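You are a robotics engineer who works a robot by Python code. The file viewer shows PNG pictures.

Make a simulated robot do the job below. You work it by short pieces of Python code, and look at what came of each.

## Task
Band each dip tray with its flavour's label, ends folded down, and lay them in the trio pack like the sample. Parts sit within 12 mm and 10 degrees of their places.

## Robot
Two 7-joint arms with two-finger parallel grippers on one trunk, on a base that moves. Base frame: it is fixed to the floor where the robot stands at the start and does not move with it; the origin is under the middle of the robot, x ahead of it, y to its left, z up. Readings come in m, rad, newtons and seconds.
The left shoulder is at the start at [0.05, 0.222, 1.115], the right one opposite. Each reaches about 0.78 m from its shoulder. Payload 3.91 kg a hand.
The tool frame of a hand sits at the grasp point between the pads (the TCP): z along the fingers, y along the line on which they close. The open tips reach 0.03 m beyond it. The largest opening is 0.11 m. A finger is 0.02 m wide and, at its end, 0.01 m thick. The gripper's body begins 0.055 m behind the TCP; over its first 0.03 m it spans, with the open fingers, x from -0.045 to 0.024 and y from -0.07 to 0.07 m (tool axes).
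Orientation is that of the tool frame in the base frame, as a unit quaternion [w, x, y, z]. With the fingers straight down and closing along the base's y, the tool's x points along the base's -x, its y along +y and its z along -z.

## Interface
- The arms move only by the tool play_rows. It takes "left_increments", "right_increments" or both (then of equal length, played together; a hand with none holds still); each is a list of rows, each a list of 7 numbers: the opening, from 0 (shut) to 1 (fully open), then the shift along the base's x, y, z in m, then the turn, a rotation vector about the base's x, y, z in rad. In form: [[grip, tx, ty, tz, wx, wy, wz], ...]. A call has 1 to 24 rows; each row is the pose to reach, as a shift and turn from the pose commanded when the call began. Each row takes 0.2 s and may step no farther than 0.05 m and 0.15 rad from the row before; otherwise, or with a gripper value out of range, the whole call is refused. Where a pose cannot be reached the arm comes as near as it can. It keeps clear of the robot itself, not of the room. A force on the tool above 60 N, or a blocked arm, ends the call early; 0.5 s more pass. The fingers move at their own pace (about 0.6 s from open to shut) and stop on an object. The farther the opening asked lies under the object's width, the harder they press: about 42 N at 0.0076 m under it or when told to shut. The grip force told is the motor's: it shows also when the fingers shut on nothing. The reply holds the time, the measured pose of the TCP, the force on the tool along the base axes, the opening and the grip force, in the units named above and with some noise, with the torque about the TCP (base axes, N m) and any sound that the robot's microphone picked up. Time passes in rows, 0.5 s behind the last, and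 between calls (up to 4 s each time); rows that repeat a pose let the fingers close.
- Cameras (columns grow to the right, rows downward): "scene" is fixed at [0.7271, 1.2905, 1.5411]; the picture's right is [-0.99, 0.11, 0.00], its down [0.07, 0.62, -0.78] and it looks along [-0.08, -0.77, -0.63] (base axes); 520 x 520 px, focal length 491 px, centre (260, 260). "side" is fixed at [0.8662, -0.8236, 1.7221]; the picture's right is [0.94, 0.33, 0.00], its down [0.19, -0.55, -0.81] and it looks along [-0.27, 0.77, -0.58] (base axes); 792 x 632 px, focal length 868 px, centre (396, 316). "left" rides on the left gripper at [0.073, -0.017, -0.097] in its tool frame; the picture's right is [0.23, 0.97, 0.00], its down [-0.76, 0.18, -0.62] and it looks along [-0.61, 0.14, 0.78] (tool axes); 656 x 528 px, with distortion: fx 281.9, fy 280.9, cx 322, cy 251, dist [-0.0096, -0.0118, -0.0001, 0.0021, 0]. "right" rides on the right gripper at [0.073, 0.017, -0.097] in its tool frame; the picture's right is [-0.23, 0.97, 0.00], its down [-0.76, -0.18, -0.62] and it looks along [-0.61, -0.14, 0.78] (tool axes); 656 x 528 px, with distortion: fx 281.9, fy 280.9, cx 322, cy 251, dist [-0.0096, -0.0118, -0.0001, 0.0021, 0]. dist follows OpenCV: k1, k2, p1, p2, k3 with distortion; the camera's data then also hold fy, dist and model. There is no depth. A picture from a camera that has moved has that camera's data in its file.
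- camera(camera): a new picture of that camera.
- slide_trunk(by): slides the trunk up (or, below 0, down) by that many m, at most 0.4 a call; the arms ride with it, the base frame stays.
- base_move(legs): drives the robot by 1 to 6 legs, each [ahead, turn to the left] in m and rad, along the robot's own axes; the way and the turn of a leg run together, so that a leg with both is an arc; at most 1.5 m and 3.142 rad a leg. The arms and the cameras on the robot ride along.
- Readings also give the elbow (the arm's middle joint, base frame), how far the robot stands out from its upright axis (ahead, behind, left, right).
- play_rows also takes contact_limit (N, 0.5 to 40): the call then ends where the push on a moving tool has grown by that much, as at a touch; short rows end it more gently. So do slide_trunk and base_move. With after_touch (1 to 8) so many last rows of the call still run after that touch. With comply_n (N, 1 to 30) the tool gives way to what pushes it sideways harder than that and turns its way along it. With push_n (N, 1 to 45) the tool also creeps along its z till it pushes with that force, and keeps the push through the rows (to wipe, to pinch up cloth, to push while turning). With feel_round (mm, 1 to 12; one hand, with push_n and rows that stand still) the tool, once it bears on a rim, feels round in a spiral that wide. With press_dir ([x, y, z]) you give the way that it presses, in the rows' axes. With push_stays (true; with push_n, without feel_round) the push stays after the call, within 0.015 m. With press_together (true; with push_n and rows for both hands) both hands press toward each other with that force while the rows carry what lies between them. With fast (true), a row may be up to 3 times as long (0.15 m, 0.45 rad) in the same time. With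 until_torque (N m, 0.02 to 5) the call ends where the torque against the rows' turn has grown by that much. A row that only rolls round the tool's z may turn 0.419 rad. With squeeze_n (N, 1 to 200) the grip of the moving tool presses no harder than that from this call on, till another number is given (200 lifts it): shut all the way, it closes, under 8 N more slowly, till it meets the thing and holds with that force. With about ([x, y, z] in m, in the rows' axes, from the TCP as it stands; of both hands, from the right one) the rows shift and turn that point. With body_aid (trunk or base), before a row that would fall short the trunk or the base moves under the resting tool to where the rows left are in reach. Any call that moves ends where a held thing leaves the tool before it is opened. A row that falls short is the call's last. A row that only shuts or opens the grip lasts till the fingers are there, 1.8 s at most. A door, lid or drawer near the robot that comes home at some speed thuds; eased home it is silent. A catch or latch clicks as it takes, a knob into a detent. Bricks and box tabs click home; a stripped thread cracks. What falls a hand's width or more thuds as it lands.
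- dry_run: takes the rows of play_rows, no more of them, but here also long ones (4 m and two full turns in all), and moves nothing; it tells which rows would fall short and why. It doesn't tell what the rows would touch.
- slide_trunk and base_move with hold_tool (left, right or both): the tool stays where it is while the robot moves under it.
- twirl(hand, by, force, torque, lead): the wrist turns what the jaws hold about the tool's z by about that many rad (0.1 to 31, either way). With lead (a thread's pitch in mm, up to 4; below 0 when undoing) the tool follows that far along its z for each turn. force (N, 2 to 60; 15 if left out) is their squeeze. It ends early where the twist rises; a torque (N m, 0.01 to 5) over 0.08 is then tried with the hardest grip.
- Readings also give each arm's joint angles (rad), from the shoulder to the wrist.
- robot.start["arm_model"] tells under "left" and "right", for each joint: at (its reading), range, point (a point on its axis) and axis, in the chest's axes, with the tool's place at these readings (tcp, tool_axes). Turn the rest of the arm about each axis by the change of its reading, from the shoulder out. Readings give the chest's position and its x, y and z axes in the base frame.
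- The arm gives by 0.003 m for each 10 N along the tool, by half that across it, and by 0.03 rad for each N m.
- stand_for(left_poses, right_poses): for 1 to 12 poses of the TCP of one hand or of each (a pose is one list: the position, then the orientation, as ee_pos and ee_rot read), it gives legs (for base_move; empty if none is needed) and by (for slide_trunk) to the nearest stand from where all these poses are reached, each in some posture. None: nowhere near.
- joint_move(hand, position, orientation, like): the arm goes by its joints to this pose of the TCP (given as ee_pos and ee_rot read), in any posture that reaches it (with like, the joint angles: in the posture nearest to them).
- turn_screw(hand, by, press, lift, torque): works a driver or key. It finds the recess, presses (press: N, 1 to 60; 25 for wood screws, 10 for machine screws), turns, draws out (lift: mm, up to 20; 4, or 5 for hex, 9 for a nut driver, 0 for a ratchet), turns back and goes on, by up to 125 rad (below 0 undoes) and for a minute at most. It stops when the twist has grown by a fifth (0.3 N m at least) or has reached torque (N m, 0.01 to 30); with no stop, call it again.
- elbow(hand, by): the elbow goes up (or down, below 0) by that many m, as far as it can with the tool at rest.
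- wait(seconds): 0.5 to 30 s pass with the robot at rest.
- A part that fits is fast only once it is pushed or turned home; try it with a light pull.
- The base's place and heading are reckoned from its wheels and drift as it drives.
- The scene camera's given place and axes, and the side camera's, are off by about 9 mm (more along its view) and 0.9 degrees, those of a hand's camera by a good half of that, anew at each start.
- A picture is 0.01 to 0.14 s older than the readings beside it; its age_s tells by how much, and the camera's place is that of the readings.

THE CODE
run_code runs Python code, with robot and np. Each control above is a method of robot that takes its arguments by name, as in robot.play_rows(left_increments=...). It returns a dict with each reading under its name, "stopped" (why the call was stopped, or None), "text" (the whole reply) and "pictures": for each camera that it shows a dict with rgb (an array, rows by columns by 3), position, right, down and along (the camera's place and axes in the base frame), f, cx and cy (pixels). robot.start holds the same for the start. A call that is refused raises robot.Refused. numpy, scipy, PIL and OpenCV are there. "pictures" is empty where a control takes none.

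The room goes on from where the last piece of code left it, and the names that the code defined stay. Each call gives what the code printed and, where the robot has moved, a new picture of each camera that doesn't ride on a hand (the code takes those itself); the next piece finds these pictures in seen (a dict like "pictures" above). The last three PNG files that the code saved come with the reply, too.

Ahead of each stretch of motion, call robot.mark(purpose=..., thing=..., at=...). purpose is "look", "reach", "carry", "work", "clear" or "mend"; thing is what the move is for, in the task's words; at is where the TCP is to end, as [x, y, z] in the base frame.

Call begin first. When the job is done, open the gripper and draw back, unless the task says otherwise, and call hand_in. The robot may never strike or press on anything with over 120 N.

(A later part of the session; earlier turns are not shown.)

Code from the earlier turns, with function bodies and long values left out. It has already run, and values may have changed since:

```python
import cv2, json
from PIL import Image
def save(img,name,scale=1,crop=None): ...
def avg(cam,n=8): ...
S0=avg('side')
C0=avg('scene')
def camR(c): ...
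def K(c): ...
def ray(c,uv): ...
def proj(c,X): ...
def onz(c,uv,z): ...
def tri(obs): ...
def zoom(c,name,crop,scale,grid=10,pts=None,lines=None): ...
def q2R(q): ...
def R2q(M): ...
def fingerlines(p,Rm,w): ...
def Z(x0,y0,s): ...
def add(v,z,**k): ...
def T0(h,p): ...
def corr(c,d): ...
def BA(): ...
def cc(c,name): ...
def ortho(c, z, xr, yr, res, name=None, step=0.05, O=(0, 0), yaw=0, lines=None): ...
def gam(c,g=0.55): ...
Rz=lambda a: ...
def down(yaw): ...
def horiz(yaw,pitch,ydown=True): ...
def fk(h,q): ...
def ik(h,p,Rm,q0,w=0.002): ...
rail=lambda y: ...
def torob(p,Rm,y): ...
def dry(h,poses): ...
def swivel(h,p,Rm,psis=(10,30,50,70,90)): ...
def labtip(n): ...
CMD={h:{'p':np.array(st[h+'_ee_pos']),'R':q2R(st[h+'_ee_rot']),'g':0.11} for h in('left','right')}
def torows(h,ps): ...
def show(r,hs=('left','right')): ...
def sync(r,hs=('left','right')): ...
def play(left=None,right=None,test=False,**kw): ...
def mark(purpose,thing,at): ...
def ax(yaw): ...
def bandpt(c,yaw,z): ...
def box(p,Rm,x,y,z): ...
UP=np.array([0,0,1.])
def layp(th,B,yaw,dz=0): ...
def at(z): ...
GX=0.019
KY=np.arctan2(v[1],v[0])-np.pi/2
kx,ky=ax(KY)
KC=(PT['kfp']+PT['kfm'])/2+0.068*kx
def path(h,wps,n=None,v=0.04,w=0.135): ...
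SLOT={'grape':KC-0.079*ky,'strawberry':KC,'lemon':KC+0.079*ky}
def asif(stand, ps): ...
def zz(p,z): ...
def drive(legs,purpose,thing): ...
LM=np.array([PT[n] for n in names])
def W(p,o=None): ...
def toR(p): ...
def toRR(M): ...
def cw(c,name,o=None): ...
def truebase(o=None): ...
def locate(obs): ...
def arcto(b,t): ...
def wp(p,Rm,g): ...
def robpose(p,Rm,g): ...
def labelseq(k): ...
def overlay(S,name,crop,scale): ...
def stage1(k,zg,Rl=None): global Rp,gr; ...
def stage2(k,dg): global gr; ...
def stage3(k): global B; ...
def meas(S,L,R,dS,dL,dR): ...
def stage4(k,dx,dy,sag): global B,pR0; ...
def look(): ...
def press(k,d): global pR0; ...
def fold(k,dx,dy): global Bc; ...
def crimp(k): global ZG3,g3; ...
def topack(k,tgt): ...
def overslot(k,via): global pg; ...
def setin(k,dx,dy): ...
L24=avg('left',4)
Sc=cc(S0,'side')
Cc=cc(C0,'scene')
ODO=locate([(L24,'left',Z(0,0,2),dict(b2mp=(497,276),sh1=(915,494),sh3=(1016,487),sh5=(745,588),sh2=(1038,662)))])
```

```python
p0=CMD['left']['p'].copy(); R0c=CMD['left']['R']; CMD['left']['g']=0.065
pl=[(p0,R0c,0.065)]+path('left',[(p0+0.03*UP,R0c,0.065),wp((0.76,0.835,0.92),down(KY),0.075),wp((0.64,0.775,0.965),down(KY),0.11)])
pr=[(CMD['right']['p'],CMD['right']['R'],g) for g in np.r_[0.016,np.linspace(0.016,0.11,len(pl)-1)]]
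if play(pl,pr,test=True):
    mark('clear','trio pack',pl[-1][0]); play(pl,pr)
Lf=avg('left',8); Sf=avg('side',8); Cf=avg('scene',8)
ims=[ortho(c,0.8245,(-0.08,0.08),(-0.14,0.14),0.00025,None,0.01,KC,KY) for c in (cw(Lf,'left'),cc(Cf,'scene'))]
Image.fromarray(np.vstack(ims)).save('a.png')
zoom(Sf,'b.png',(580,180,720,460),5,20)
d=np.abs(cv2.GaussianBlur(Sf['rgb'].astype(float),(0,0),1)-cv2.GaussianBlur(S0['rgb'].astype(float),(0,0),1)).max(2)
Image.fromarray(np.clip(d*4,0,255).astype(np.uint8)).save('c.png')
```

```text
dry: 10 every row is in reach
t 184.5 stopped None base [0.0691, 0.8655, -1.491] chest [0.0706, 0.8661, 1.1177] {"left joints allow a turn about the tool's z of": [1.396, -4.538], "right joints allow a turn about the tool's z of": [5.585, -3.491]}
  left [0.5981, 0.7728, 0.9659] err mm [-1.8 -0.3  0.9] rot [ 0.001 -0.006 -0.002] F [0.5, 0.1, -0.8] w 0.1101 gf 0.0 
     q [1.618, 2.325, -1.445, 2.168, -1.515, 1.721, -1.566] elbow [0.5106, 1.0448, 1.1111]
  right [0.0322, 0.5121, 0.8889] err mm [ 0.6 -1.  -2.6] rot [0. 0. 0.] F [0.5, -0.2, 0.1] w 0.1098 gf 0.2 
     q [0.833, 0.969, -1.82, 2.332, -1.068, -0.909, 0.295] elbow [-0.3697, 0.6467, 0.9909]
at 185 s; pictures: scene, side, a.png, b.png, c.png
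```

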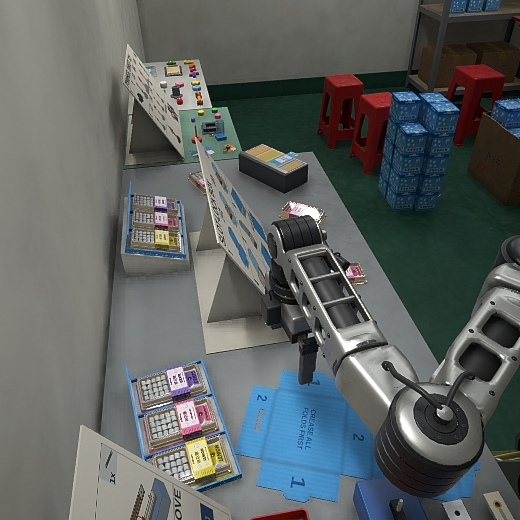

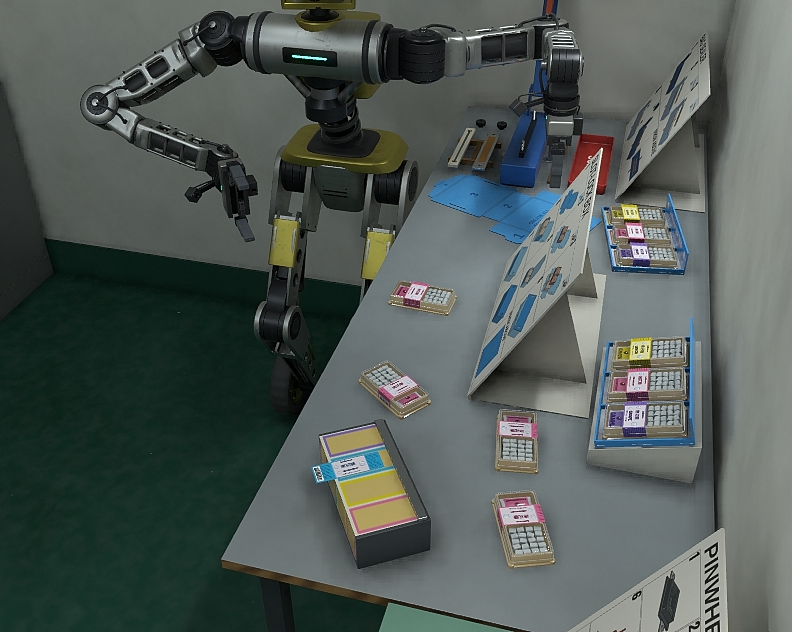

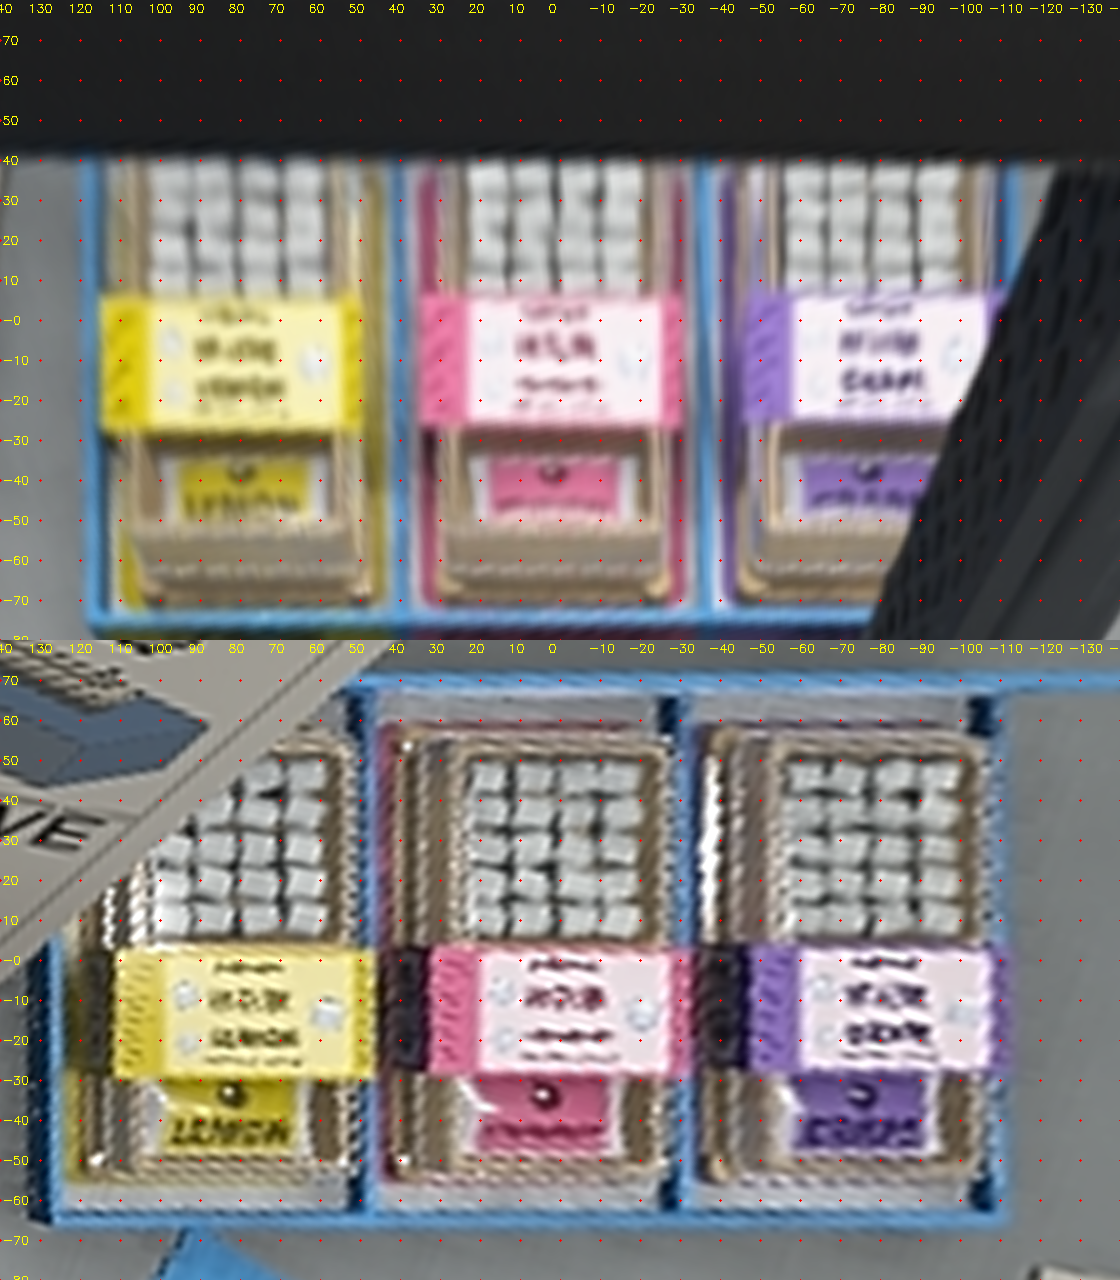

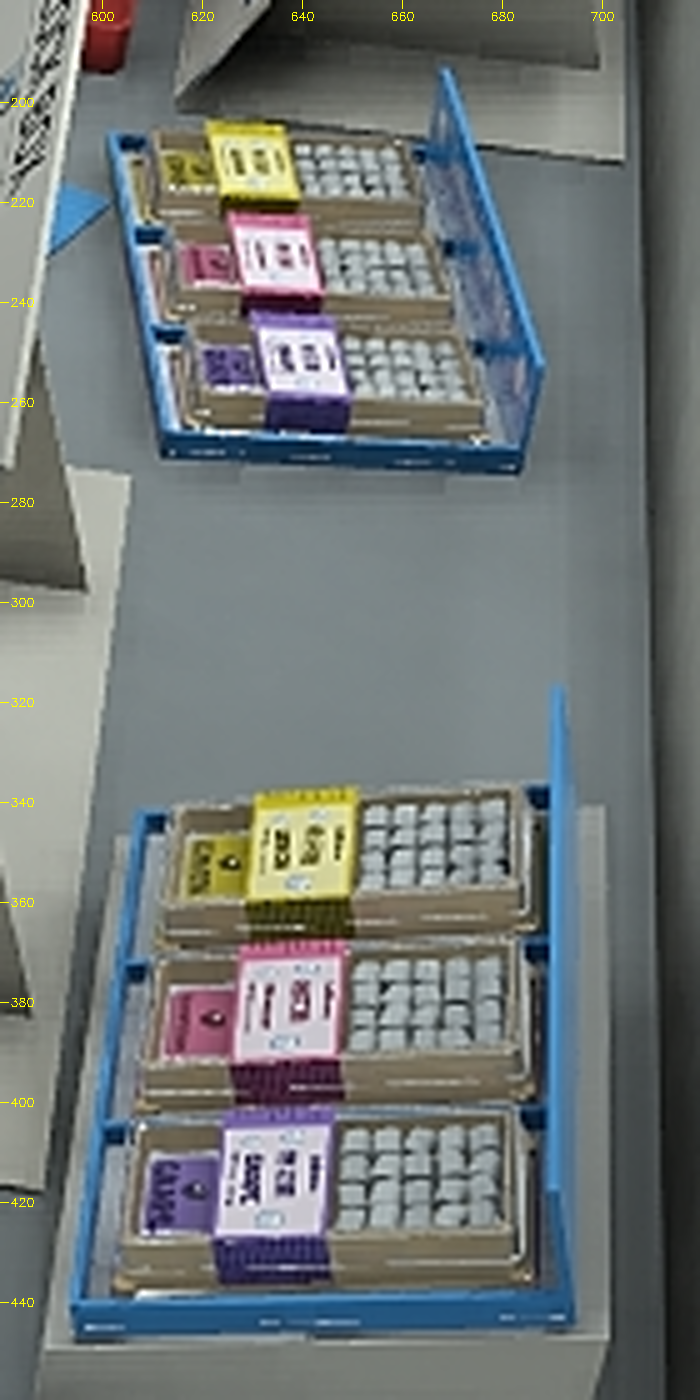

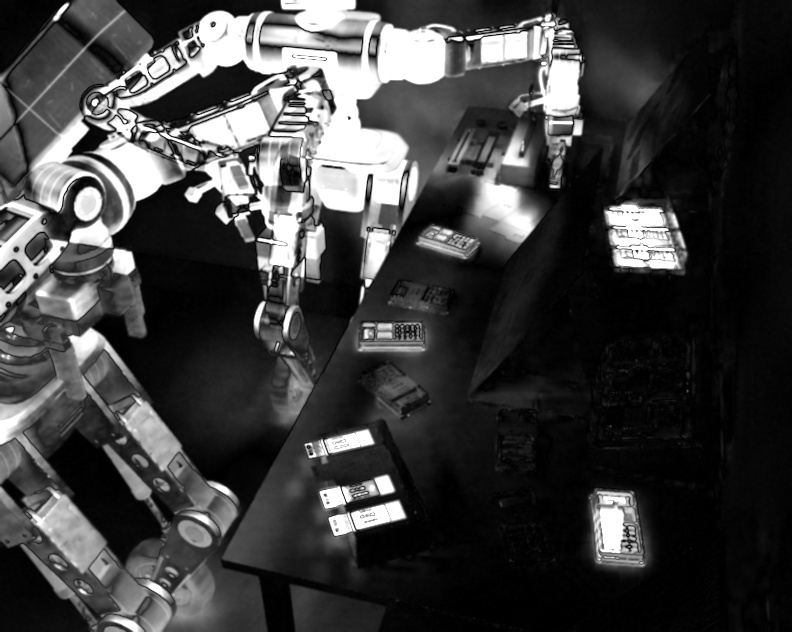

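Request:
hand_in()

```text
Handed in.
```

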